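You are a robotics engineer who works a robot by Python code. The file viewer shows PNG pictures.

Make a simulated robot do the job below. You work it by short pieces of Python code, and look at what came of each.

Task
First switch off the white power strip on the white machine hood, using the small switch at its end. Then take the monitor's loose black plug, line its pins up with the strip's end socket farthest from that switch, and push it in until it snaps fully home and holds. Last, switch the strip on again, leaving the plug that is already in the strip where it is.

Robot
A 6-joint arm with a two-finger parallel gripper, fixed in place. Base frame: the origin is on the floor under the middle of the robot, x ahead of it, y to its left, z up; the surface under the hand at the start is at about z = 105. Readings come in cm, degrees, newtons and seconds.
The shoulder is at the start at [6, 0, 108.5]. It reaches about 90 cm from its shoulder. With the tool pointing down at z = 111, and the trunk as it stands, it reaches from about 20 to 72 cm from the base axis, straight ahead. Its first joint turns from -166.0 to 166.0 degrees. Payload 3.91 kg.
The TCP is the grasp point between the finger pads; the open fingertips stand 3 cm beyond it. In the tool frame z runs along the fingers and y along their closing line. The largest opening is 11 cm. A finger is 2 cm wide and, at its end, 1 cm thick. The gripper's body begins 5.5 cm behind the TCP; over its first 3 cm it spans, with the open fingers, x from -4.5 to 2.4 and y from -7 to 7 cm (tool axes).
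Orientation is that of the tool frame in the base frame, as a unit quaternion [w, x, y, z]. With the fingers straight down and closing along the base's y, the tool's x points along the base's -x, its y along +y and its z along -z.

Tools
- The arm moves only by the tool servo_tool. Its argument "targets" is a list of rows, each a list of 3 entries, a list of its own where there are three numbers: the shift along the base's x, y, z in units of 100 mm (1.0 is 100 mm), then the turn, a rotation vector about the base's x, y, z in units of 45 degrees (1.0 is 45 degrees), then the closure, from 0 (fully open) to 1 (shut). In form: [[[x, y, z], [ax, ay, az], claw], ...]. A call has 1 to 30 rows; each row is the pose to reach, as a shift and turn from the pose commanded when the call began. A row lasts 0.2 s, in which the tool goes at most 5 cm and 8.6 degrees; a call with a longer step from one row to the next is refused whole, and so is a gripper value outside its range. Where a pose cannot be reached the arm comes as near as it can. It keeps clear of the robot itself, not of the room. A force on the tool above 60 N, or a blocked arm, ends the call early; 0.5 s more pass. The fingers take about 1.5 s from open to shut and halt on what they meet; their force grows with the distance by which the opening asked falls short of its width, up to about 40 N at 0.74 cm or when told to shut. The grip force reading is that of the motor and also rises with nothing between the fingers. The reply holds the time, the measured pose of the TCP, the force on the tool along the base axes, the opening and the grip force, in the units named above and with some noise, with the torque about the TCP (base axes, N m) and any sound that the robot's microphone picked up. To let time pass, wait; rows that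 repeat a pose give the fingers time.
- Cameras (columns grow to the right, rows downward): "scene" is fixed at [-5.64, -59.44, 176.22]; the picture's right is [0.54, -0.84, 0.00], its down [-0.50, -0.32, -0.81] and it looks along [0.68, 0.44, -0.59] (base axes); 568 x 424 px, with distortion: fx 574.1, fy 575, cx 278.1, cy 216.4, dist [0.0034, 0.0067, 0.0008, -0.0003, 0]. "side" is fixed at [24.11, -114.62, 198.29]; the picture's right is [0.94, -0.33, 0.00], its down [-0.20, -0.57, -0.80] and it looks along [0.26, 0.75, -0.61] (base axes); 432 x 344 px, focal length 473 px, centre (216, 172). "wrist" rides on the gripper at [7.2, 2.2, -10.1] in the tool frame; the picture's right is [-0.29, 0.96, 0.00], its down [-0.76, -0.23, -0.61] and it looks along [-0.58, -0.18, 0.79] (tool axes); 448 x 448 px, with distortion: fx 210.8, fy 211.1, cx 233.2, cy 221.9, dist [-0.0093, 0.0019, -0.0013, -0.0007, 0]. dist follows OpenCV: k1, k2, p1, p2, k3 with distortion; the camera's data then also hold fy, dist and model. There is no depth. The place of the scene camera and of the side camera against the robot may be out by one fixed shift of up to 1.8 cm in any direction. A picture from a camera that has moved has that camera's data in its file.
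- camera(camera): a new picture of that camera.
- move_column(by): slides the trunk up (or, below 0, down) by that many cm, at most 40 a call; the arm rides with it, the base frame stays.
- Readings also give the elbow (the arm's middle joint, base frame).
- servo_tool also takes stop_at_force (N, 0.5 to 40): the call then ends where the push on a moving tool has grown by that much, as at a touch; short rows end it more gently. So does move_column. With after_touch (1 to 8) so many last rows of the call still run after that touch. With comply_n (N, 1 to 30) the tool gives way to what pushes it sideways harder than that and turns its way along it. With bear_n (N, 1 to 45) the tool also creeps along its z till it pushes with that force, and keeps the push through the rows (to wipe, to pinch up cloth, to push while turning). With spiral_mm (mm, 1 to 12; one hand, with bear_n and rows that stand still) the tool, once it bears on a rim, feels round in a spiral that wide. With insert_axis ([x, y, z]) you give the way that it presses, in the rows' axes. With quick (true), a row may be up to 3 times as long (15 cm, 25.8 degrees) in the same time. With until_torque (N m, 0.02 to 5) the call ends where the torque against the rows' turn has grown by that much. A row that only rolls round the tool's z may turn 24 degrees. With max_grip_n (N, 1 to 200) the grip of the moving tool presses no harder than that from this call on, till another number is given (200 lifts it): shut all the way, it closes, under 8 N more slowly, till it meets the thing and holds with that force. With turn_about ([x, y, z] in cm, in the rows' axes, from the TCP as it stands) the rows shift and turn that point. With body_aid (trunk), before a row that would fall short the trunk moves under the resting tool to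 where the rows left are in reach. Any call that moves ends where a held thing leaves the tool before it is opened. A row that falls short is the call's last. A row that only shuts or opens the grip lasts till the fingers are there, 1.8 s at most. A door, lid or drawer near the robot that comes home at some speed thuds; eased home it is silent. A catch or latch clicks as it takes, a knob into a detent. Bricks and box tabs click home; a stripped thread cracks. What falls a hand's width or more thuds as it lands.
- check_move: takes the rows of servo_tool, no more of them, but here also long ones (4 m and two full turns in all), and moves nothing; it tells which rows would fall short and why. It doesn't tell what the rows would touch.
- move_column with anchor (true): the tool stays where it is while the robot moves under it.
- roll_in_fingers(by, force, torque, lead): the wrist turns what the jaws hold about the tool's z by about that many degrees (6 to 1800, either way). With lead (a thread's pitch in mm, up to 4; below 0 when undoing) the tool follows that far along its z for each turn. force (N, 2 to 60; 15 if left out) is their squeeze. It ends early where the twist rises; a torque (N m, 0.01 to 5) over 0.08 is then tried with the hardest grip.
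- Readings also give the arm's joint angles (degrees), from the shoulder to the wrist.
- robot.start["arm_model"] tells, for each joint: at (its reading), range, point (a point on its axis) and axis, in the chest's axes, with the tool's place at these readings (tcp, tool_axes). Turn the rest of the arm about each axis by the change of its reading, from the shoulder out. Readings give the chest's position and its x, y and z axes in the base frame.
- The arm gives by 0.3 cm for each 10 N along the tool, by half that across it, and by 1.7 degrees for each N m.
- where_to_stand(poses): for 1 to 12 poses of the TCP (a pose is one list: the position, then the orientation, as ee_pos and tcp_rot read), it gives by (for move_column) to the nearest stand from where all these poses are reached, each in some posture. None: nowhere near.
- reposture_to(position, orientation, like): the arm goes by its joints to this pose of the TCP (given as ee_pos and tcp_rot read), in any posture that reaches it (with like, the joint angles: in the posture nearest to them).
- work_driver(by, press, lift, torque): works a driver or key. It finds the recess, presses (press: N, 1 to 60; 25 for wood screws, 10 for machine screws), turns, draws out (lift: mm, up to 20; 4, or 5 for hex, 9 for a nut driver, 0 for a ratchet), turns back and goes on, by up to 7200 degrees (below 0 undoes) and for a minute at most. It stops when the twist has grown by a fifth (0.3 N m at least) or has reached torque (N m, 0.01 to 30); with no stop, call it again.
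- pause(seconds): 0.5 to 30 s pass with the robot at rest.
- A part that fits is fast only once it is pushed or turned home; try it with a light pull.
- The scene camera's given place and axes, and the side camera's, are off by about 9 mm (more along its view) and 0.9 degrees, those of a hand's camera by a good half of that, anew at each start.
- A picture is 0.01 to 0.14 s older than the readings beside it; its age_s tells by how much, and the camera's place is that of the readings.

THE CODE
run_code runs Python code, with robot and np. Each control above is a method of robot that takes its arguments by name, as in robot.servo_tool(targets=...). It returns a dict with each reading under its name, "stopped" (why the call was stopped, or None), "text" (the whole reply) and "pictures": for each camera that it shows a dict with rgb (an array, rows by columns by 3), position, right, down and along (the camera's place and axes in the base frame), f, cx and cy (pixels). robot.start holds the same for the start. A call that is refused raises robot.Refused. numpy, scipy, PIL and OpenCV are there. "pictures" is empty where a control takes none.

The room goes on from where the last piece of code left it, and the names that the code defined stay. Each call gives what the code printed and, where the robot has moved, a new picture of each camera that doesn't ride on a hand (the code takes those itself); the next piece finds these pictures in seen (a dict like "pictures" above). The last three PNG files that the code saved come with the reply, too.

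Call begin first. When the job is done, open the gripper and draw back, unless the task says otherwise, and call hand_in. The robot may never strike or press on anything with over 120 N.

Request:
begin()

```text
The code runs in /workdir/runs/start0.
clock: 0.0
ee_pos: [15.89, -28.3, 131.31]
tcp_rot: [0.0, 0.0, 1.0, 0.0]
wrist_force: [0.1, -0.1, 0.4]
torque: [0.0, 0.02, 0.01]
grip_width: 11.0
grip_force: 0.1
joint angles: [70.8, 0.0, 0.0, 73.1, 0.0, 106.9, -70.8]
elbow: [5.06, 2.68, 144.88]
trunk travel left (down, up): [-52.5, 6.5]
chest position: [0.05, 0.13, 108.54]
chest axes: [[1.0, 0.0004, 0.0001], [-0.0004, 1.0, 0.0], [-0.0001, 0.0, 1.0]]
at 0 s; pictures: scene, side
```

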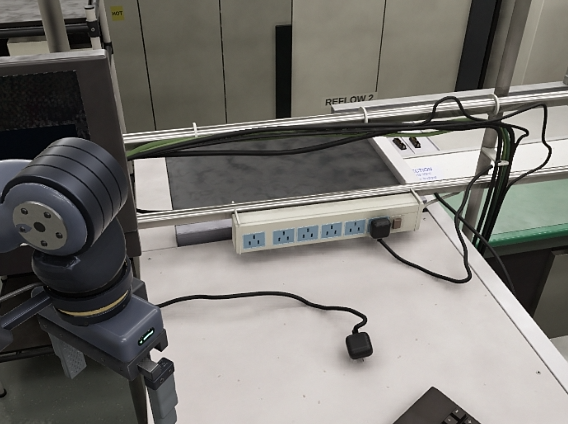

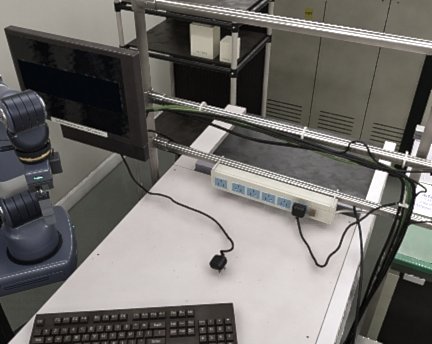

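```python
import pprint, os
from PIL import Image
s=robot.start
for k,v in s.items():
    if k!='pictures': print(k, v)
for k,p in s['pictures'].items():
    print(k,{a:b for a,b in p.items() if a!='rgb'})
def save(p,name,box=None,sc=1):
    a=p['rgb'] if isinstance(p,dict) else p
    im=Image.fromarray(a)
    if box: im=im.crop(box)
    if sc!=1: im=im.resize((int(im.width*sc),int(im.height*sc)),Image.BICUBIC)
    im.save(name)
save(s['pictures']['scene'],'a.png',(210,170,450,390),4)
save(s['pictures']['side'],'b.png',(180,140,360,290),5)
w=robot.camera(camera='wrist')
print(w['text'])
print({a:b for a,b in w['pictures']['wrist'].items() if a!='rgb'})
save(w['pictures']['wrist'],'c.png',None,2)
```

```text
stopped None
text clock: 0.0
ee_pos: [15.89, -28.3, 131.31]
tcp_rot: [0.0, 0.0, 1.0, 0.0]
wrist_force: [0.1, -0.1, 0.4]
torque: [0.0, 0.02, 0.01]
grip_width: 11.0
grip_force: 0.1
joint angles: [70.8, 0.0, 0.0, 73.1, 0.0, 106.9, -70.8]
elbow: [5.06, 2.68, 144.88]
trunk travel left (down, up): [-52.5, 6.5]
chest position: [0.05, 0.13, 108.54]
chest axes: [[1.0, 0.0004, 0.0001], [-0.0004, 1.0, 0.0], [-0.0001, 0.0, 1.0]]
clock 0.0
ee_pos [15.89, -28.3, 131.31]
tcp_rot [0.0, 0.0, 1.0, 0.0]
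wrist_force [0.1, -0.1, 0.4]
torque [0.0, 0.02, 0.01]
grip_width 11.0
grip_force 0.1
joint angles [70.8, 0.0, 0.0, 73.1, 0.0, 106.9, -70.8]
elbow [5.06, 2.68, 144.88]
trunk travel left (down, up) [-52.5, 6.5]
chest position [0.05, 0.13, 108.54]
chest axes [[1.0, 0.0004, 0.0001], [-0.0004, 1.0, 0.0], [-0.0001, 0.0, 1.0]]
arm_model {'at': [70.81, 0.04, 0.0, 73.08, 0.0, 106.88, -70.84], 'range': [[-164.0, 164.0], [-84.0, 118.0], [0.0, 0.0], [2.0, 152.0], [-164.0, 164.0], [-115.0, 115.0], [-172.0, 172.0]], 'point': [[6.01, 0.0, -16.55], [6.02, 0.0, 0.02], [6.02, -0.01, 10.94], [5.04, 2.8, 36.42], [8.71, -7.74, 36.67], [15.9, -28.39, 43.3], [15.9, -28.38, 36.3]], 'axis': [[-0.0001, 0.0, -1.0], [0.9445, 0.3286, -0.0001], [0.0, 0.0, 0.0], [0.9445, 0.3286, -0.0001], [0.3145, -0.9038, 0.2902], [0.9445, 0.3286, -0.0002], [-0.0002, 0.0001, -1.0]], 'slides': [False, False, False, False, False, False, False], 'tcp': [15.89, -28.38, 22.8], 'tool_axes': [[-1.0, -0.0004, 0.0002], [-0.0004, 1.0, 0.0001], [-0.0002, 0.0001, -1.0]]}
scene {'position': array([ -5.64, -59.44, 176.22]), 'right': array([ 0.5407, -0.8412,  0.    ]), 'down': array([-0.4984, -0.3204, -0.8056]), 'along': array([ 0.6777,  0.4356, -0.5924]), 'f': 574.1, 'cx': 278.1, 'cy': 216.4, 'fy': 575.0, 'dist': array([ 0.0034,  0.0067,  0.0008, -0.0003,  0.    ]), 'model': 'radial', 'age_s': 0.105}
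wrist {'position': array([  8.72, -26.06, 141.44]), 'right': array([2.892e-01, 9.573e-01, 4.000e-04]), 'down': array([ 0.7597, -0.2298,  0.6083]), 'along': array([ 0.5824, -0.1756, -0.7937]), 'f': 210.8, 'cx': 233.2, 'cy': 221.9, 'fy': 211.1, 'dist': array([-0.0093,  0.0019, -0.0013, -0.0007,  0.    ]), 'model': 'radial', 'age_s': 0.11}
side {'position': array([  24.11, -114.62,  198.29]), 'right': array([ 0.9442, -0.3293,  0.    ]), 'down': array([-0.1993, -0.5714, -0.7961]), 'along': array([ 0.2621,  0.7517, -0.6051]), 'f': 472.6, 'cx': 216.0, 'cy': 172.0, 'age_s': 0.119}
taken
{'position': array([  8.72, -26.06, 141.44]), 'right': array([2.892e-01, 9.573e-01, 4.000e-04]), 'down': array([ 0.7597, -0.2298,  0.6083]), 'along': array([ 0.5824, -0.1756, -0.7937]), 'f': 210.8, 'cx': 233.2, 'cy': 221.9, 'fy': 211.1, 'dist': array([-0.0093,  0.0019, -0.0013, -0.0007,  0.    ]), 'model': 'radial', 'age_s': 0.11}
at 0 s; pictures: a.png, b.png, c.png
```

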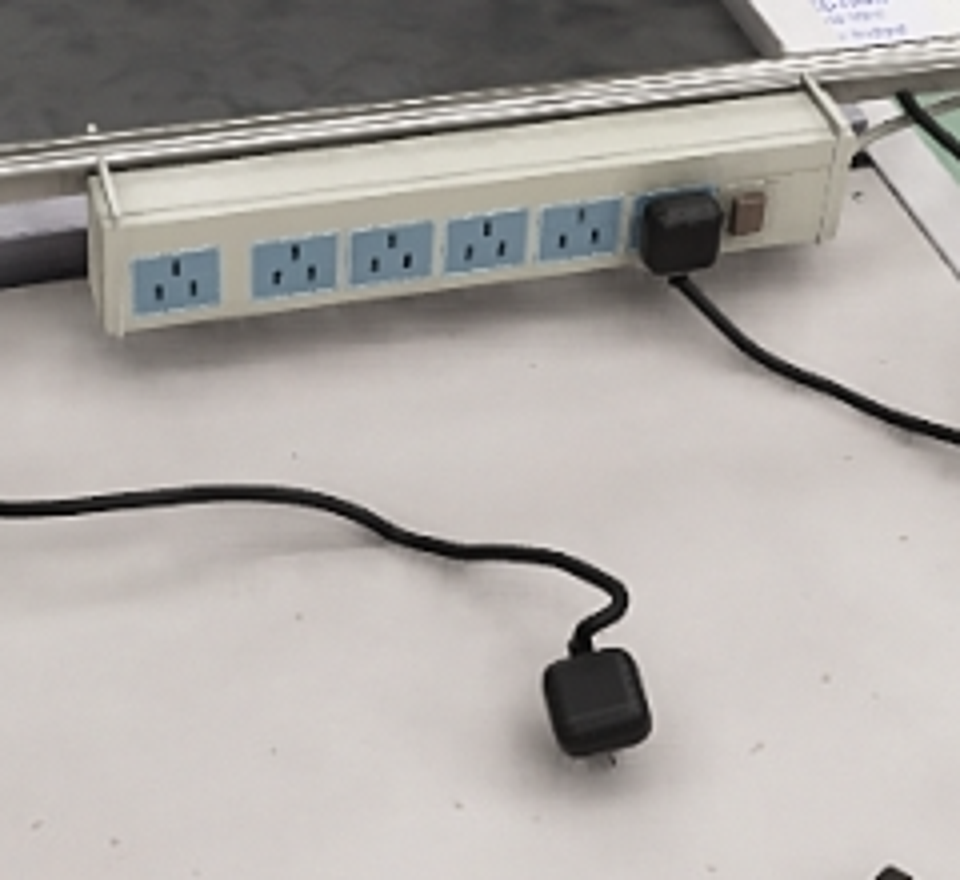

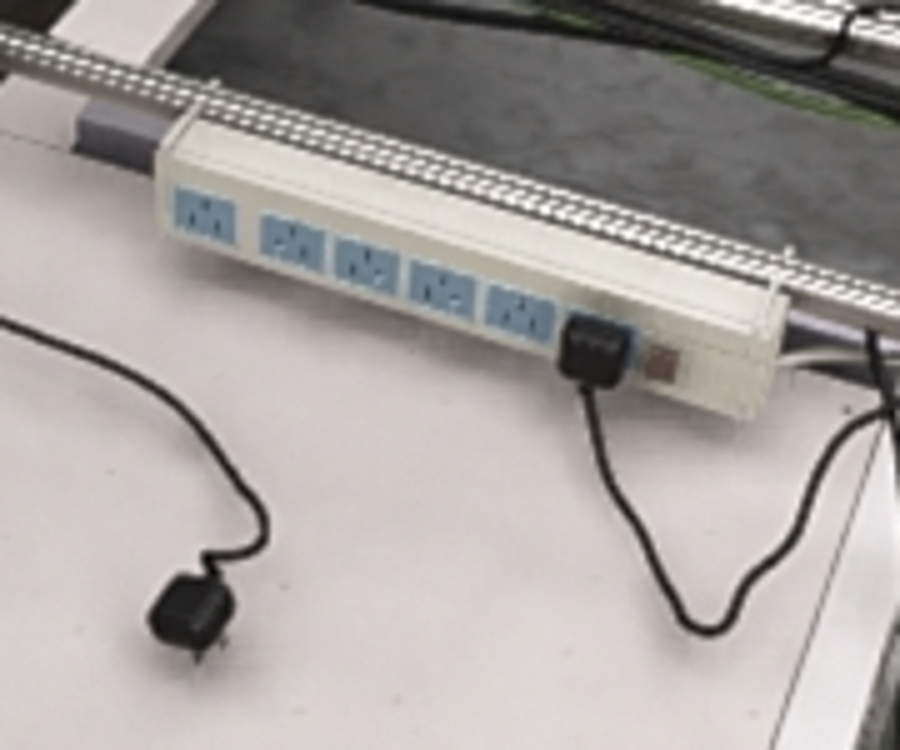

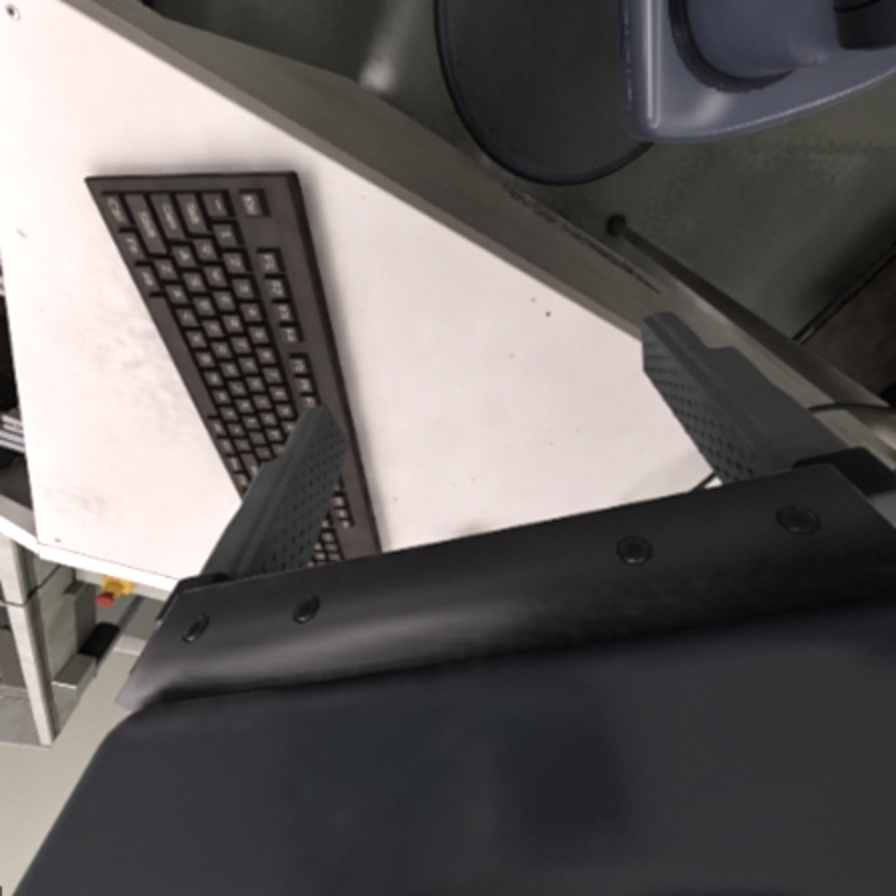

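```python
import cv2
from scipy.spatial.transform import Rotation as Rot
np.set_printoptions(precision=3,suppress=True,linewidth=150)
def Kd(p):
    K=np.array([[p['f'],0,p['cx']],[0,p.get('fy',p['f']),p['cy']],[0,0,1.]])
    return K,np.array(p.get('dist',np.zeros(5)),float)
def Rc(p): return np.array([p['right'],p['down'],p['along']],float).T
def ray(p,uv):
    K,d=Kd(p)
    x=cv2.undistortPoints(np.array([[uv]],float),K,d)[0,0]
    v=Rc(p)@np.array([x[0],x[1],1]); return np.array(p['position'],float),v/np.linalg.norm(v)
def proj(p,X):
    K,d=Kd(p); X=np.atleast_2d(X).astype(float)
    Xc=(X-p['position'])@Rc(p)
    return cv2.projectPoints(Xc,np.zeros(3),np.zeros(3),K,d)[0][:,0]
def tri(obs):
    A=np.zeros((3,3));b=np.zeros(3);rs=[ray(p,uv) for p,uv in obs]
    for o,v in rs:
        M=np.eye(3)-np.outer(v,v);A+=M;b+=M@o
    X=np.linalg.solve(A,b)
    return X,[round(float(np.linalg.norm(np.cross(X-o,v))),2) for o,v in rs]
def onplane(p,uv,P0,n):
    o,v=ray(p,uv); return o+v*(np.dot(np.array(P0)-o,n)/np.dot(v,n))
S0=s['pictures']['scene'];D0=s['pictures']['side']
def a_(u,v): return (210+u/4-0.5,170+v/4-0.5)
def b_(u,v): return (180+u/5-0.5,140+v/5-0.5)
for n,(pa,pb) in {'s1':((177,281),(205,217)),'s2':((294,266),(292,245)),'s3':((391,254),(367,267)),'s4':((487,242),(442,290)),'s5':((580,229),(520,313)),
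  's1TL':((133,259),(176,188)),'s1BL':((136,316),(175,228)),'s1TR':((219,247),(236,203)),'s1BR':((220,303),(235,246)),
  'sw':((748,213),(661,364)),'plug2':((682,240),(593,358)),'plug':((597,695),(190,605)),'cord':((581,650),(211,575)),'bend':((622,600),(264,540)),'BR':((830,240),(750,418)),'cordlow':(( (465-210)*4,(281-170)*4),(708,632))}.items():
    print(n,*tri([(S0,a_(*pa)),(D0,b_(*pb))]))
```

```text
s1 [ 61.716 -10.759 110.046] [0.16, 0.16]
s2 [ 65.831 -14.56  109.764] [0.12, 0.12]
s3 [ 69.275 -17.789 109.621] [0.15, 0.15]
s4 [ 72.557 -21.146 109.618] [0.16, 0.16]
s5 [ 76.001 -24.347 109.501] [0.16, 0.16]
s1TL [ 60.405  -9.276 111.531] [0.13, 0.13]
s1BL [ 60.274  -9.376 108.439] [0.23, 0.23]
s1TR [ 63.146 -12.152 111.728] [0.2, 0.2]
s1BR [ 63.118 -12.171 108.461] [0.21, 0.21]
sw [ 81.733 -30.577 109.284] [0.09, 0.09]
plug2 [ 78.558 -28.575 108.913] [0.14, 0.14]
plug [ 51.374 -37.579 108.024] [0.0, 0.0]
cord [ 53.055 -36.049 108.075] [0.01, 0.01]
bend [ 55.667 -36.337 109.393] [0.46, 0.46]
BR [ 86.206 -33.444 106.116] [0.24, 0.24]
cordlow [ 76.335 -46.4   106.123] [0.0, 0.0]
at 0 s; pictures: none, as the robot has not moved
```

```python
from scipy.optimize import least_squares
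AM=s['arm_model']
AT=np.array(AM['at']);PT=np.array(AM['point']);AX=np.array(AM['axis']);RNG=np.array(AM['range'])
TCP0=np.array(AM['tcp']);R0=np.array(AM['tool_axes']).T
def fk(q,chest=np.array([0.05,0.13,108.54]),allp=False):
    R=np.eye(3);t=np.zeros(3);pts=[]
    for i in range(7):
        pts.append(R@PT[i]+t+chest)
        if i==2: continue
        Ri=Rot.from_rotvec(AX[i]/np.linalg.norm(AX[i])*np.radians(q[i]-AT[i])).as_matrix()
        t=R@(PT[i]-Ri@PT[i])+t;R=R@Ri
    if allp: return R@TCP0+t+chest,R@R0,np.array(pts)
    return R@TCP0+t+chest,R@R0
IDX=[0,1,3,4,5,6]
def ik(p,R,q0,cz=108.54):
    ch=np.array([0.05,0.13,cz])
    def f(x):
        q=np.zeros(7);q[IDX]=x;pp,RR=fk(q,ch)
        return np.r_[pp-p,20*Rot.from_matrix(RR@R.T).as_rotvec()]
    x0=np.clip(np.array(q0)[IDX],RNG[IDX,0]+1e-3,RNG[IDX,1]-1e-3)
    r=least_squares(f,x0,bounds=(RNG[IDX,0],RNG[IDX,1]))
    q=np.zeros(7);q[IDX]=r.x
    return q,float(np.linalg.norm(r.fun))
def allik(p,R,cz=108.54):
    out=[]
    az=-np.degrees(np.arctan2(p[1],p[0]-6))
    for j5 in(-120,0,120):
      for j6 in(-60,60):
        for j7 in(-120,0,120):
            q,e=ik(p,R,[az,40,0,70,j5,j6,j7],cz)
            if e<0.05 and not any(np.abs(q-o).max()<2 for o in out): out.append(q)
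    return out
def q2R(q): return Rot.from_quat([q[1],q[2],q[3],q[0]]).as_matrix()
def R2q(R):
    x=Rot.from_matrix(R).as_quat();return [float(x[3]),float(x[0]),float(x[1]),float(x[2])]
def toolR(az,pitch,roll=0):
    # z points at azimuth az, pitch degrees below level; roll 0: camera (x) above
    a,t=np.radians(az),np.radians(pitch)
    h=np.array([np.cos(a),np.sin(a),0]);z=h*np.cos(t)-np.array([0,0,1])*np.sin(t);x=h*np.sin(t)+np.array([0,0,1])*np.cos(t)
    R=np.array([x,np.cross(z,x),z]).T
    return R@Rot.from_euler('z',roll,degrees=True).as_matrix()
print(fk(AT))
for name,p,R in [('ins30',np.array([58.5,-14,111.]),toolR(46,30)),('ins30d',np.array([58.5,-14,111.]),toolR(46,40,180)),
   ('grasp',np.array([50.5,-38.5,110.]),toolR(44,60,180)),('sw',np.array([79.3,-31.5,110.8]),toolR(20,30,0)),('sw180',np.array([79.3,-31.5,110.8]),toolR(20,30,180))]:
    for cz in (108.54,115):
        print(name,cz,[q.round(0) for q in allik(p,R,cz)])
save(S0,'a.png',None,2);save(D0,'b.png',None,2.5)
```

```text
(array([ 15.94, -28.25, 131.34]), array([[-1., -0., -0.],
       [-0.,  1.,  0.],
       [ 0.,  0., -1.]]))
ins30 108.54 [array([  34.,   37.,    0.,   80., -114.,  -69., -110.]), array([34., 37.,  0., 80., 66., 69., 70.])]
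ins30 115 [array([  34.,   44.,    0.,   83., -110.,  -65., -119.]), array([34., 44.,  0., 83., 70., 65., 61.])]
ins30d 108.54 [array([  31.,   36.,    0.,   77., -125.,  -66.,   80.]), array([  31.,   36.,    0.,   77.,   55.,   66., -100.])]
ins30d 115 [array([  31.,   41.,    0.,   81., -122.,  -61.,   71.]), array([  31.,   41.,    0.,   81.,   58.,   61., -109.])]
grasp 108.54 [array([  51.,   50.,    0.,   47., -150.,  -87.,   83.]), array([ 51.,  50.,   0.,  47.,  30.,  87., -97.])]
grasp 115 [array([  51.,   53.,    0.,   52., -150.,  -79.,   78.]), array([  51.,   53.,    0.,   52.,   30.,   79., -102.])]
sw 108.54 [array([  34.,   74.,    0.,   11., -128.,  -62.,  -66.]), array([ 34.,  74.,   0.,  11.,  52.,  62., 115.])]
sw 115 [array([  34.,   76.,    0.,   18., -123.,  -57.,  -74.]), array([ 34.,  76.,   0.,  18.,  57.,  57., 106.])]
sw180 108.54 [array([  34.,   74.,    0.,   11., -128.,  -62.,  115.]), array([ 34.,  74.,   0.,  11.,  52.,  62., -65.])]
sw180 115 [array([  34.,   76.,    0.,   18., -123.,  -57.,  106.]), array([ 34.,  76.,   0.,  18.,  57.,  57., -74.])]
at 0 s; pictures: a.png, b.png
```

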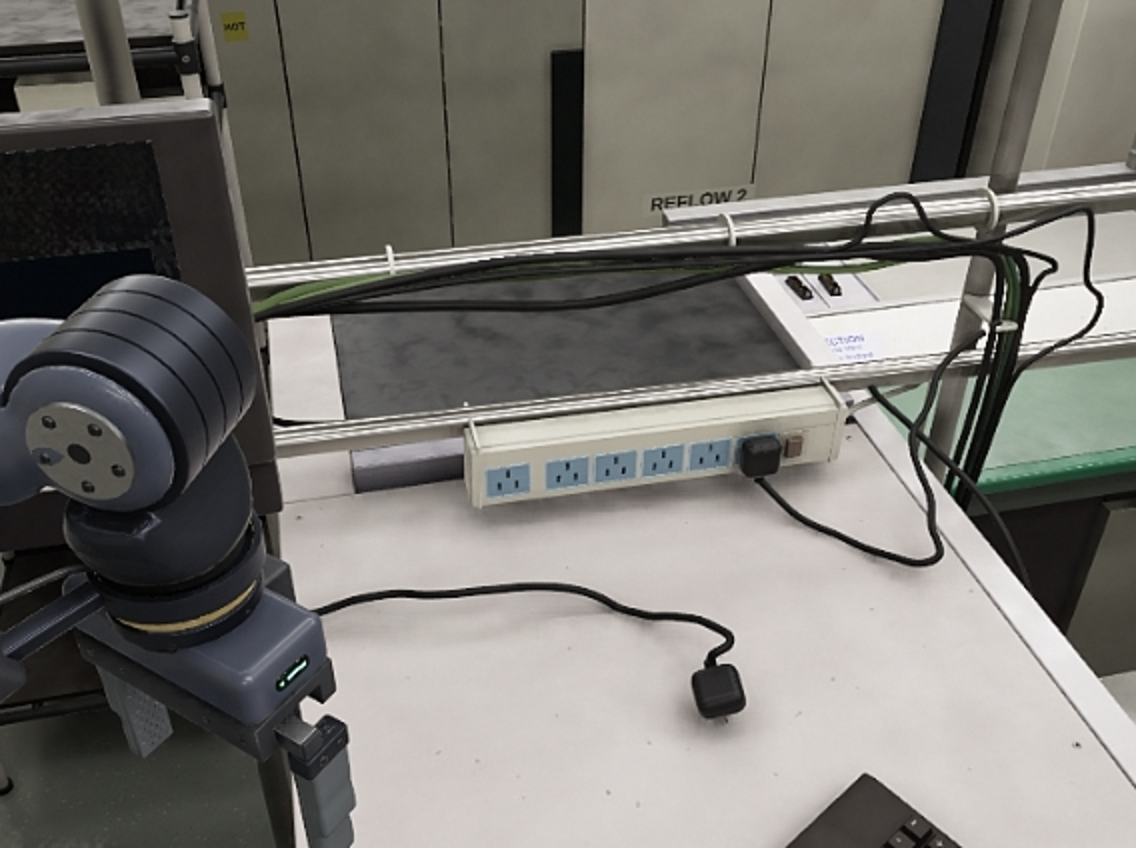

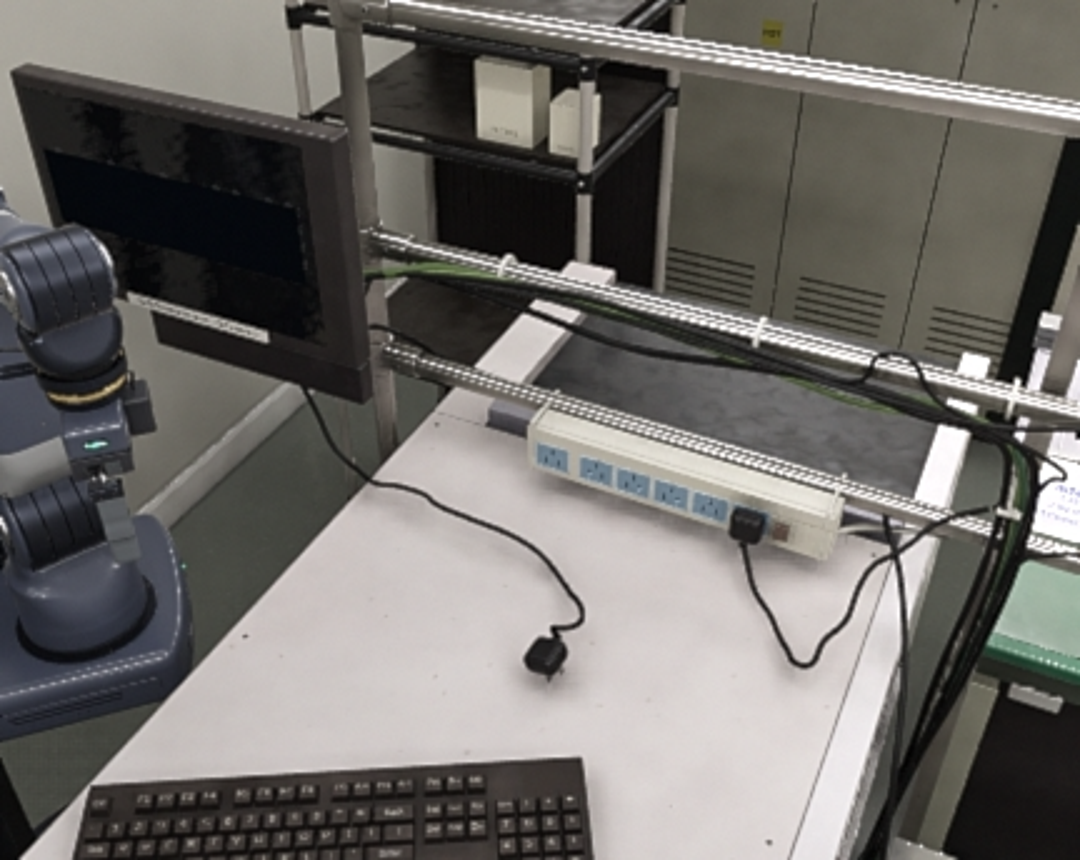

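```python
for n,(pa,pb) in {'monTR':((211,100),(345,128)),'monBR':((282,510),(368,402)),'tie1':((391,250),(508,260)),'tie2':((728,218),(762,322)),'kb':((865,773),(582,758)),'tieL':((467,405),(556,393)),'screw':((300,517),(440,424)),'screw2':((1076,745),(769,842))}.items():
    print(n,*tri([(S0,np.array(pa)/2-.5),(D0,np.array(pb)/2.5-.5)]))
last=dict(s)
LOG=[]
def upd(r):
    global last
    last=r;return r
def cur(): return np.array(last['ee_pos'],float),q2R(last['tcp_rot'])
def brief(r):
    print('t',r['clock'],'pos',r['ee_pos'],'q',r['tcp_rot'],'F',r['wrist_force'],'T',r['torque'],'w',r['grip_width'],'gf',r['grip_force'],'J',r['joint angles'],'stop',r['stopped'])
    known=('clock','ee_pos','tcp_rot','wrist_force','torque','grip_width','grip_force','joint angles','elbow','trunk','chest')
    for l in r['text'].split('\n'):
        if not l.startswith(known): print('   >',l)
claw=0.0
def rows_to(p,R,step=3.0,astep=6.0,c=None,p0=None,R0_=None,minn=1):
    if p0 is None: p0,R0_=cur()
    dp=np.array(p)-p0;rv=Rot.from_matrix(R@R0_.T).as_rotvec()
    n=int(max(minn,np.ceil(np.linalg.norm(dp)/step),np.ceil(np.degrees(np.linalg.norm(rv))/astep)))
    cc=claw if c is None else c
    return [[list(map(float,dp*k/n/10)),list(map(float,np.degrees(rv)*k/n/45)),float(cc)] for k in range(1,n+1)]
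def simpath(p,R,n=12,p0=None,R0_=None,q=None):
    if p0 is None: p0,R0_=cur()
    if q is None: q=np.array(last['joint angles'])
    rv=Rot.from_matrix(R@R0_.T).as_rotvec();cz=last['chest position'][2]
    for k in range(1,n+1):
        pp=p0+(np.array(p)-p0)*k/n;RR=Rot.from_rotvec(rv*k/n).as_matrix()@R0_
        q,e=ik(pp,RR,q,cz)
        _,_,pts=fk(q,np.array([.05,.13,cz]),True)
        print(k,q.round(0),round(e,2),'elb',pts[3].round(0),'wr',pts[5].round(0),'cam',(pp+RR@np.array([7.2,2.2,-10.1])).round(0))
    return q
def goto(p,R,step=3.0,astep=6.0,c=None,show=True,**kw):
    global claw
    if c is not None: claw=c
    rows=rows_to(p,R,step,astep)
    while len(rows)>29:
        r=upd(robot.servo_tool(targets=rows[:len(rows)//2] if len(rows)//2<=29 else rows[:29],**kw))
        if r['stopped']: brief(r);return r
        rows=rows_to(p,R,step,astep)
    r=upd(robot.servo_tool(targets=rows+[rows[-1]],**kw))
    if show or r['stopped']: brief(r)
    return r
SH=[]
def shot(name=None,box=None,sc=2,cam='wrist'):
    r=robot.camera(camera=cam);p=r['pictures'][cam]
    p['tcp']=np.array(last['ee_pos']);p['R']=q2R(last['tcp_rot'])
    if cam=='wrist': SH.append(p);print('shot',len(SH)-1,p['position'])
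    if name: save(p,name,box,sc)
    return p
P1=np.array([42,-30,128.]);R1=toolR(90,90,0)
print(R1)
q=simpath(P1,R1,6)
simpath(np.array([54,-20,120.]),toolR(46,25),6,P1,R1,q)
```

```text
monTR [ 42.583  -2.099 150.455] [0.48, 0.48]
monBR [ 41.629  -2.911 117.495] [0.41, 0.41]
tie1 [ 59.78   -0.736 131.859] [0.3, 0.3]
tie2 [ 81.4   -21.482 131.376] [0.25, 0.25]
kb [ 50.824 -49.827 106.683] [0.16, 0.16]
tieL [ 64.481  -4.206 114.523] [0.23, 0.23]
screw [ 52.46    7.628 104.143] [0.42, 0.42]
screw2 [ 64.249 -62.226 104.14 ] [0.14, 0.14]
[[ 0.  1.  0.]
 [ 1. -0.  0.]
 [ 0.  0. -1.]]
1 [ 64.   3.   0.  71.   0. 106. -49.] 0.0 elb [  6.   1. 145.] wr [ 20. -29. 151.] cam [ 14. -25. 141.]
2 [ 57.   7.   0.  69.   0. 105. -27.] 0.0 elb [  7.  -1. 145.] wr [ 25. -29. 151.] cam [ 19. -23. 140.]
3 [ 52.  11.   0.  65.   0. 104.  -7.] 0.0 elb [  8.  -3. 145.] wr [ 29. -29. 150.] cam [ 25. -23. 140.]
4 [ 47.  16.   0.  61.   0. 104.  13.] 0.0 elb [ 11.  -5. 144.] wr [ 33. -29. 150.] cam [ 32. -22. 139.]
5 [ 43.  21.   0.  55.   0. 104.  32.] 0.0 elb [ 13.  -7. 144.] wr [ 38. -30. 149.] cam [ 38. -22. 139.]
6 [ 40.  27.   0.  48.   0. 106.  50.] 0.0 elb [ 17.  -9. 142.] wr [ 42. -30. 149.] cam [ 44. -23. 138.]
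1 [ 41.  29.   0.  48.  11. 106.  58.] 0.0 elb [ 17. -10. 142.] wr [ 42. -32. 147.] cam [ 46. -23. 138.]
2 [ 43.  30.   0.  50.  22. 105.  65.] 0.0 elb [ 18. -11. 141.] wr [ 42. -33. 144.] cam [ 48. -24. 138.]
3 [ 44.  31.   0.  54.  33. 101.  71.] 0.0 elb [ 18. -11. 141.] wr [ 42. -34. 141.] cam [ 49. -25. 137.]
4 [44. 31.  0. 60. 43. 95. 74.] 0.0 elb [ 18. -11. 141.] wr [ 42. -35. 137.] cam [ 50. -25. 135.]
5 [45. 32.  0. 67. 54. 89. 76.] 0.0 elb [ 18. -12. 141.] wr [ 41. -35. 133.] cam [ 51. -26. 133.]
6 [44. 32.  0. 74. 66. 83. 75.] 0.0 elb [ 18. -12. 141.] wr [ 41. -33. 129.] cam [ 51. -26. 131.]
at 0 s; pictures: none, as the robot has not moved
```

```python
goto(np.array([48,-32,128.]),toolR(70,88),4,8)
shot('a.png')
goto(np.array([54,-20,121.]),toolR(46,25),4,7)
shot('b.png')
```

```text
t 4.2 pos [47.82, -32.12, 127.96] q [-0.01, 0.818, 0.575, 0.014] F [-0.2, -0.3, -0.3] T [-0.03, -0.03, -0.03] w 11.0 gf 0.1 J [38.1, 39.4, 0.0, 28.0, 1.9, 113.3, 72.4] stop None
   > joints allow a turn about the tool's z of: [100.0, -240.0]
shot 0 [ 52.24 -26.35 138.33]
t 6.6 pos [54.06, -19.9, 121.05] q [-0.211, 0.777, 0.326, 0.496] F [0.1, 0.3, -0.1] T [0.02, -0.02, -0.01] w 11.0 gf 0.1 J [43.5, 31.7, 0.0, 72.8, 66.1, 83.3, 77.3] stop None
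   > joints allow a turn about the tool's z of: [90.0, -250.0]
shot 1 [ 51.28 -25.87 131.84]
at 7 s; pictures: scene, side, a.png, b.png
```

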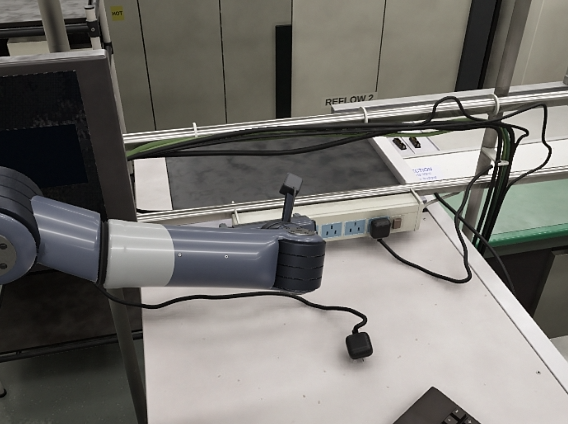

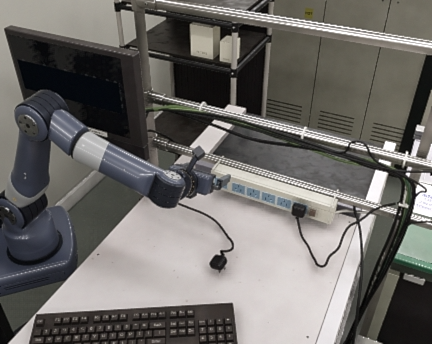

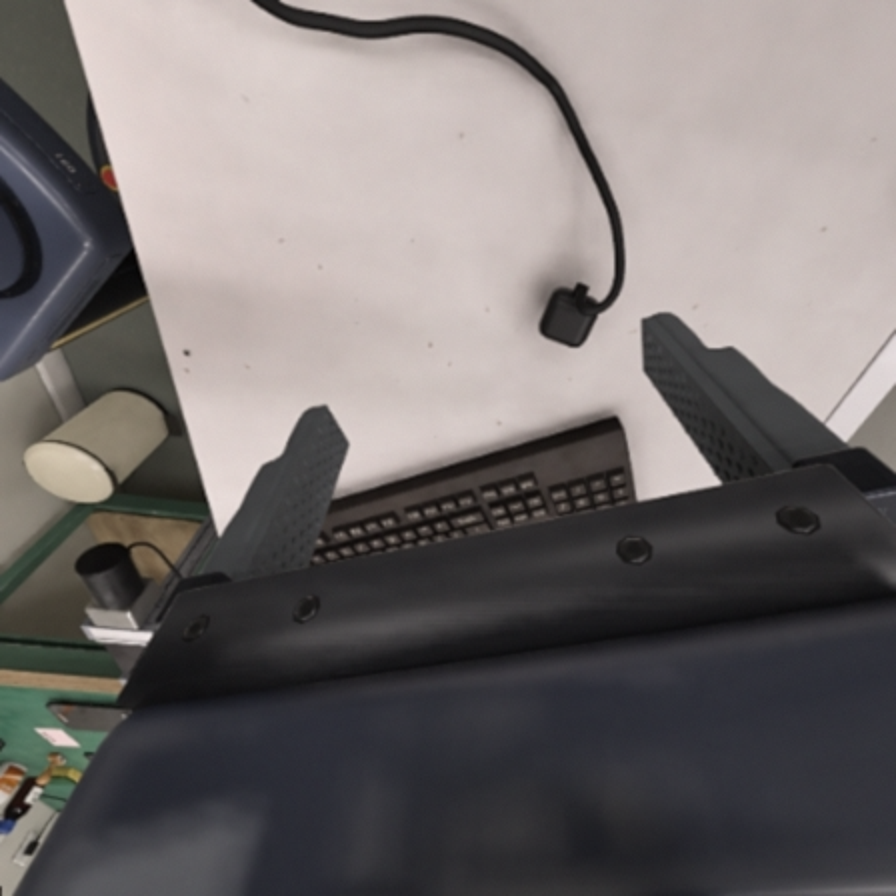

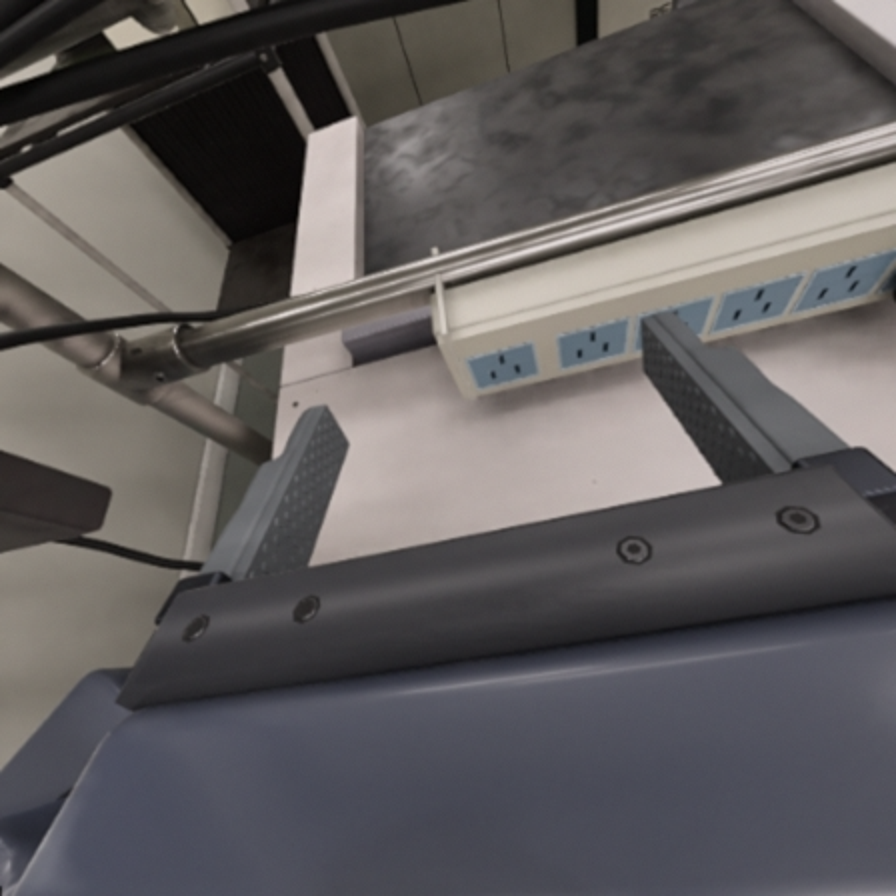

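```python
goto(np.array([56.5,-16.5,113.]),toolR(46,15),3,6)
shot('a.png')
goto(np.array([56,-14.5,114.]),toolR(30,12,0),3,6)
shot('b.png')
goto(np.array([61,-21.5,114.]),toolR(55,15,25),3,6)
shot('c.png')
```

```text
t 7.9 pos [56.57, -16.48, 112.91] q [-0.237, 0.731, 0.313, 0.558] F [-0.5, 0.3, -0.3] T [0.0, 0.01, -0.02] w 11.0 gf 0.0 J [39.9, 39.5, 0.0, 81.9, 78.9, 78.7, 60.0] stop None
   > joints allow a turn about the tool's z of: [110.0, -230.0]
shot 2 [ 52.66 -23.59 122.62]
t 9.0 pos [56.08, -14.58, 114.07] q [-0.162, 0.75, 0.2, 0.61] F [-0.4, 0.4, -0.5] T [0.02, 0.01, -0.02] w 11.0 gf 0.1 J [37.0, 30.9, 0.0, 97.0, 94.9, 64.5, 53.4] stop None
   > joints allow a turn about the tool's z of: [110.0, -220.0]
shot 3 [ 49.78 -20.68 123.22]
t 10.8 pos [60.86, -21.42, 113.97] q [-0.394, 0.767, 0.206, 0.463] F [-0.4, 0.4, 0.3] T [0.01, -0.02, 0.03] w 11.0 gf 0.1 J [40.8, 52.1, 0.0, 56.9, 73.6, 90.8, 95.4] stop None
   > joints allow a turn about the tool's z of: [70.0, -260.0]
shot 4 [ 60.37 -31.11 122.1 ]
at 11 s; pictures: scene, side, a.png, b.png, c.png
```

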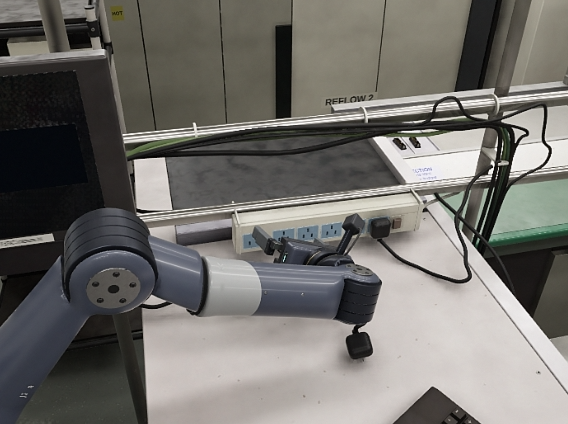

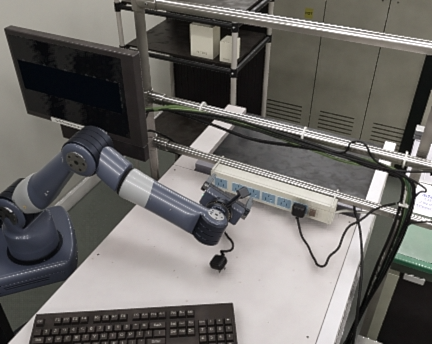

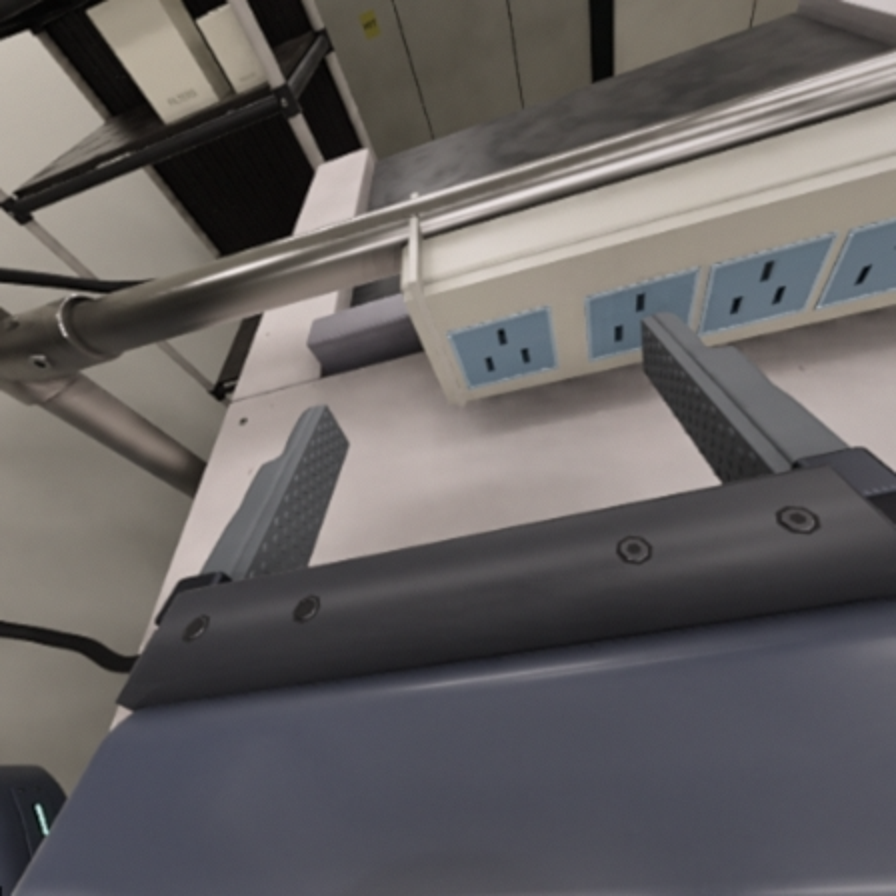

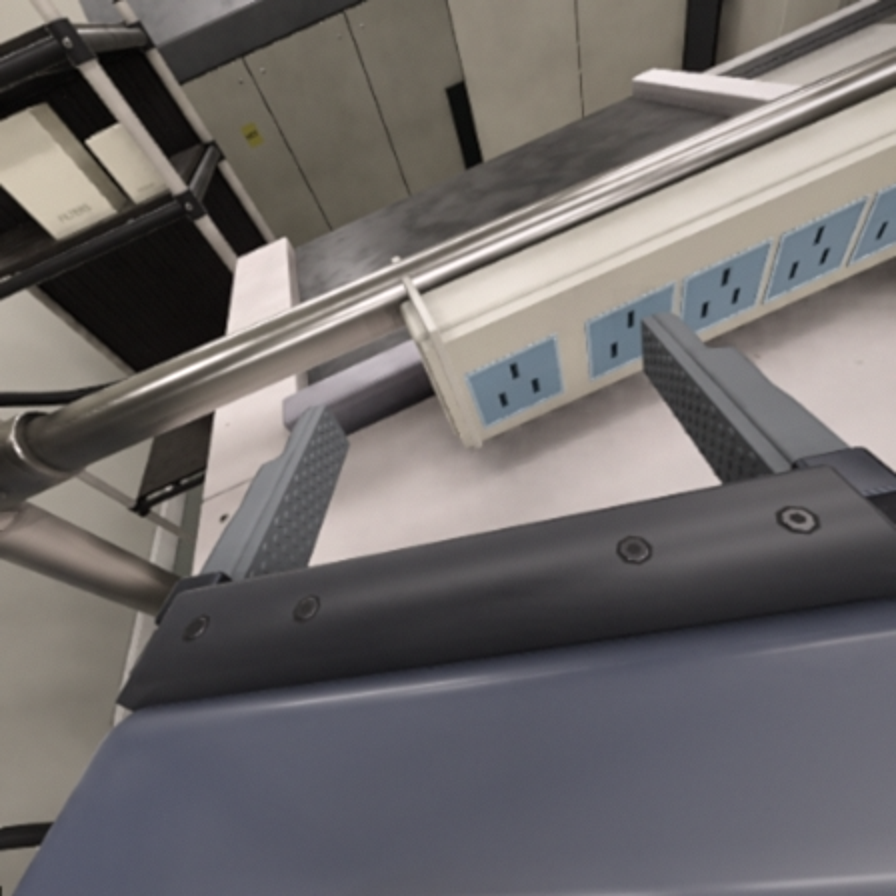

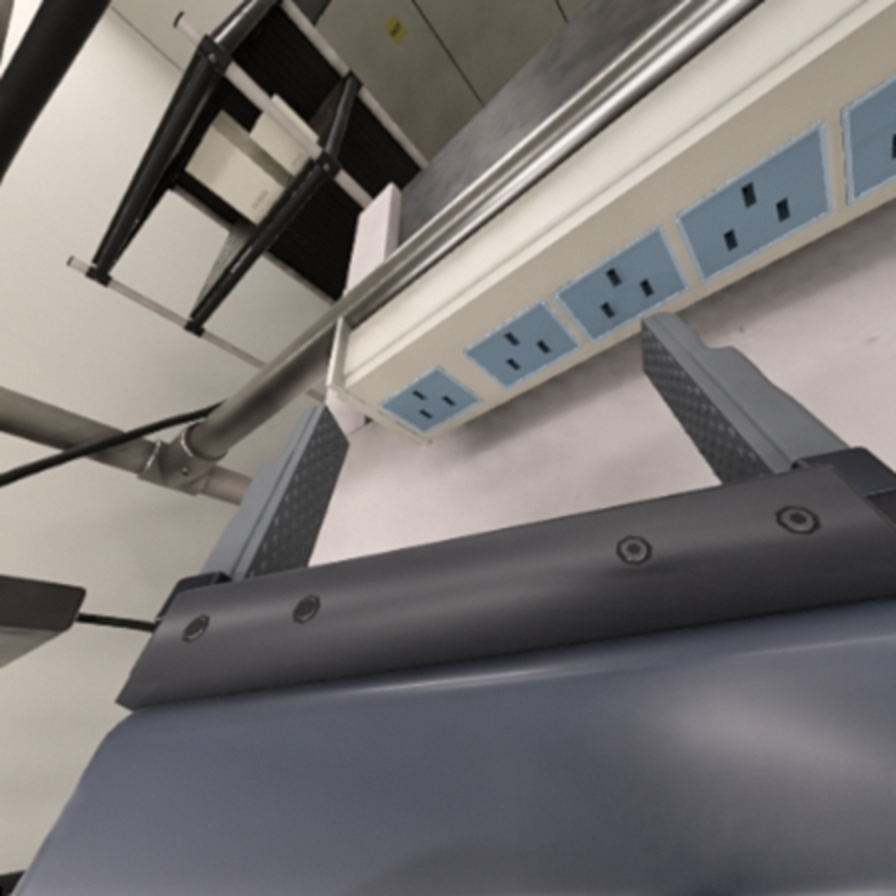

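```python
goto(np.array([59,-21,116.]),toolR(40,20,-40),3,7)
shot('a.png')
goto(np.array([67,-28,115.]),toolR(35,18,0),3,7)
shot('b.png')
def grip(c,n=2,**kw):
    global claw
    claw=c
    r=upd(robot.servo_tool(targets=[[[0,0,0],[0,0,0],float(c)]]*n,**kw));brief(r);return r
grip(1.0)
simpath(np.array([75.5,-33.5,114.]),toolR(20,12),3)
print(robot.check_move(targets=rows_to(np.array([75.5,-33.5,114.]),toolR(20,12)))['text'])
shot('c.png')
```

```text
t 13.0 pos [59.04, -20.96, 116.1] q [0.0, 0.625, 0.526, 0.576] F [-0.1, -0.2, 0.3] T [0.01, 0.0, 0.01] w 11.0 gf 0.0 J [41.2, 39.5, 0.0, 72.6, 74.4, 75.0, 31.2] stop None
   > joints allow a turn about the tool's z of: [140.0, -200.0]
shot 5 [ 51.59 -23.41 125.95]
t 15.0 pos [67.01, -28.14, 114.84] q [-0.176, 0.773, 0.242, 0.56] F [-0.1, 0.0, -0.1] T [-0.01, 0.0, 0.0] w 11.0 gf 0.0 J [41.1, 54.2, 0.0, 49.6, 75.1, 72.8, 80.7] stop None
   > joints allow a turn about the tool's z of: [90.0, -250.0]
shot 6 [ 62.25 -34.25 124.9 ]
t 17.0 pos [67.04, -28.2, 114.95] q [-0.176, 0.773, 0.243, 0.559] F [-0.3, 0.1, -0.5] T [0.02, -0.01, 0.0] w 0.0 gf 31.0 J [41.1, 54.1, 0.0, 49.5, 74.9, 72.7, 80.8] stop None
   > mean force: [-0.17, -0.09, -0.08]
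   > joints allow a turn about the tool's z of: [90.0, -250.0]
1 [41. 58.  0. 44. 77. 68. 83.] 0.0 elb [ 28. -19. 130.] wr [ 53. -40. 120.] cam [ 64. -36. 124.]
2 [40. 62.  0. 39. 79. 63. 85.] 0.0 elb [ 30. -19. 128.] wr [ 55. -40. 119.] cam [ 66. -37. 124.]
3 [39. 66.  0. 32. 81. 58. 88.] 0.0 elb [ 31. -20. 126.] wr [ 57. -40. 118.] cam [ 68. -38. 123.]
every row is in reach
shot 7 [ 62.23 -34.02 125.03]
at 17 s; pictures: scene, side, a.png, b.png, c.png
```

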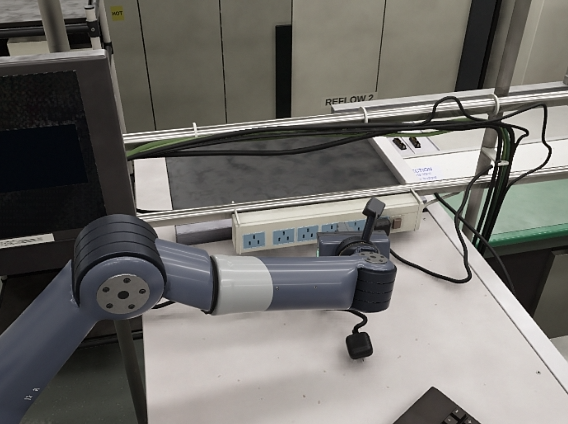

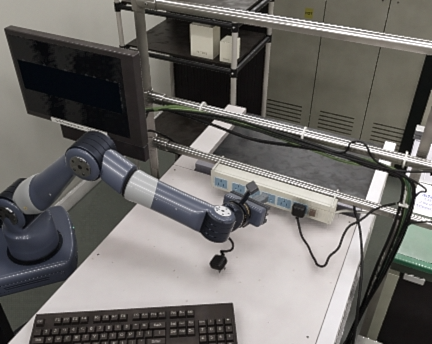

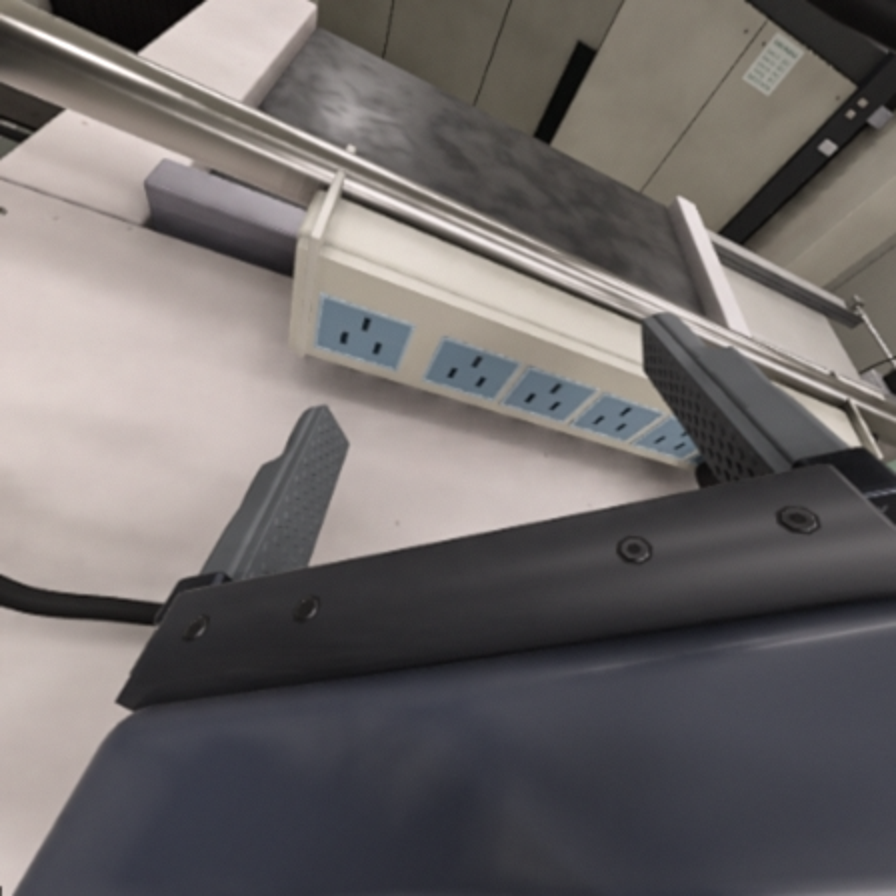

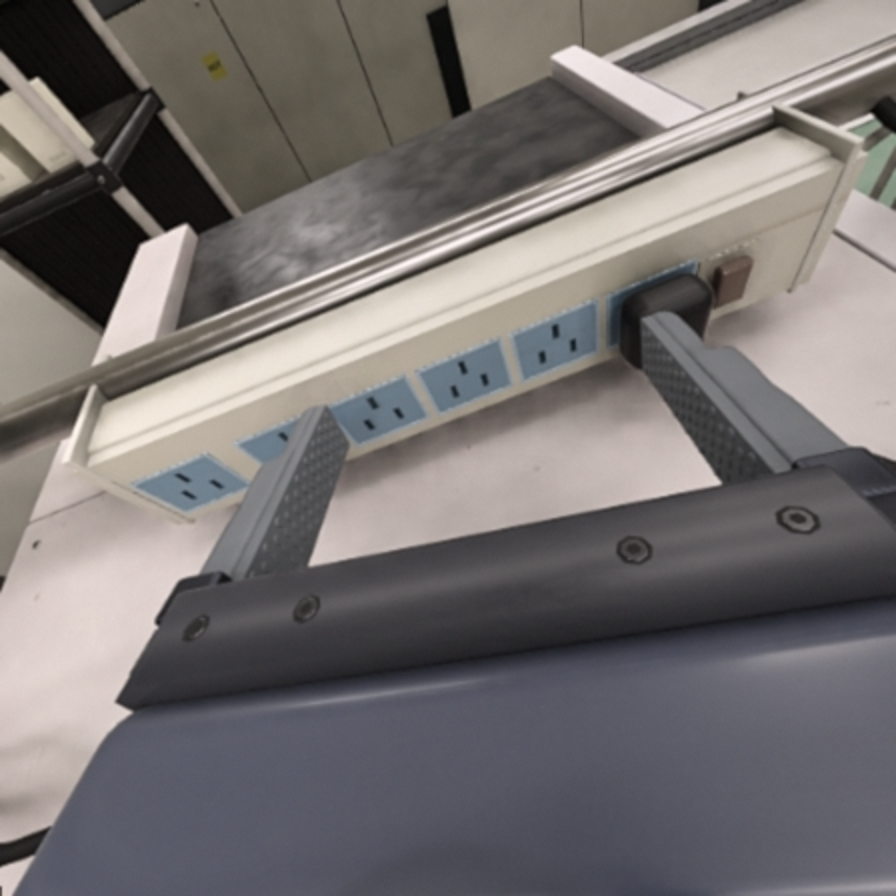

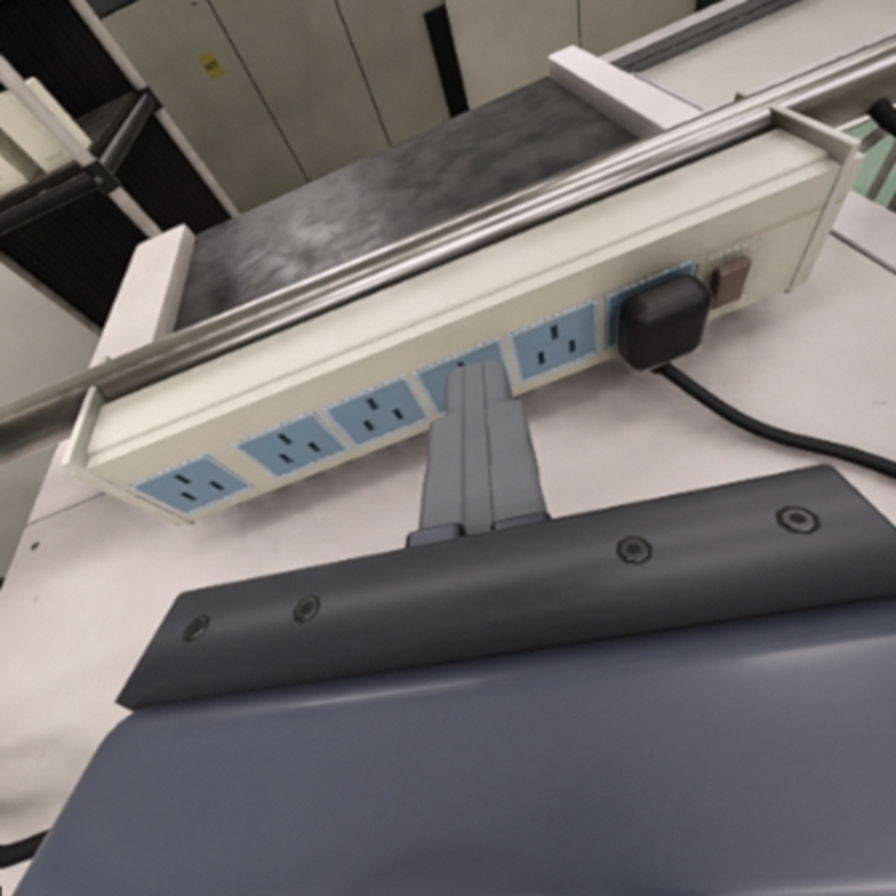

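```python
goto(np.array([75.5,-33.5,114.]),toolR(20,12),2,5)
p=shot('a.png')
for i in range(4):
    r=robot.camera(camera='wrist');pp=r['pictures']['wrist'];print(pp['position'],pp['along'],pp['right'],[k for k in r.keys()])
for i in range(4):
    r=upd(robot.pause(seconds=0.5));print(r['ee_pos'],r['tcp_rot'],r['joint angles'],r['chest position'],fk(r['joint angles'])[0])
uv=proj(p,[81.7,-30.6,109.3])[0];print(uv)
save(p,'b.png',(int(uv[0])-50,int(uv[1])-50,int(uv[0])+50,int(uv[1])+50),8)
```

```text
t 18.7 pos [75.54, -33.47, 114.02] q [-0.112, 0.765, 0.135, 0.62] F [-0.5, 0.0, 0.7] T [0.03, -0.03, 0.02] w 0.0 gf 30.7 J [38.6, 65.5, 0.0, 33.0, 81.2, 57.8, 87.5] stop None
   > joints allow a turn about the tool's z of: [80.0, -260.0]
shot 8 [ 68.21 -38.39 123.16]
[ 68.21 -38.39 123.16] [ 0.553  0.394 -0.734] [ 0.273 -0.918 -0.286] ['stopped', 'text', 'taken', 'pictures']
[ 68.21 -38.39 123.16] [ 0.553  0.394 -0.734] [ 0.273 -0.918 -0.286] ['stopped', 'text', 'taken', 'pictures']
[ 68.21 -38.39 123.16] [ 0.553  0.394 -0.734] [ 0.273 -0.918 -0.286] ['stopped', 'text', 'taken', 'pictures']
[ 68.21 -38.39 123.16] [ 0.553  0.394 -0.734] [ 0.273 -0.918 -0.286] ['stopped', 'text', 'taken', 'pictures']
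[75.52, -33.46, 114.02] [-0.112, 0.765, 0.135, 0.62] [38.6, 65.4, 0.0, 33.2, 81.3, 57.8, 87.4] [0.14, -0.1, 108.43] [ 75.398 -33.277 114.217]
[75.51, -33.46, 114.02] [-0.111, 0.765, 0.135, 0.62] [38.6, 65.4, 0.0, 33.2, 81.3, 57.8, 87.4] [0.14, -0.1, 108.43] [ 75.398 -33.277 114.217]
[75.52, -33.46, 114.02] [-0.111, 0.765, 0.135, 0.62] [38.6, 65.4, 0.0, 33.2, 81.3, 57.8, 87.4] [0.14, -0.1, 108.43] [ 75.398 -33.277 114.217]
[75.52, -33.46, 114.01] [-0.111, 0.765, 0.135, 0.62] [38.6, 65.4, 0.0, 33.2, 81.3, 57.8, 87.4] [0.14, -0.1, 108.43] [ 75.398 -33.277 114.217]
[238.304 197.224]
at 21 s; pictures: scene, side, a.png, b.png
```

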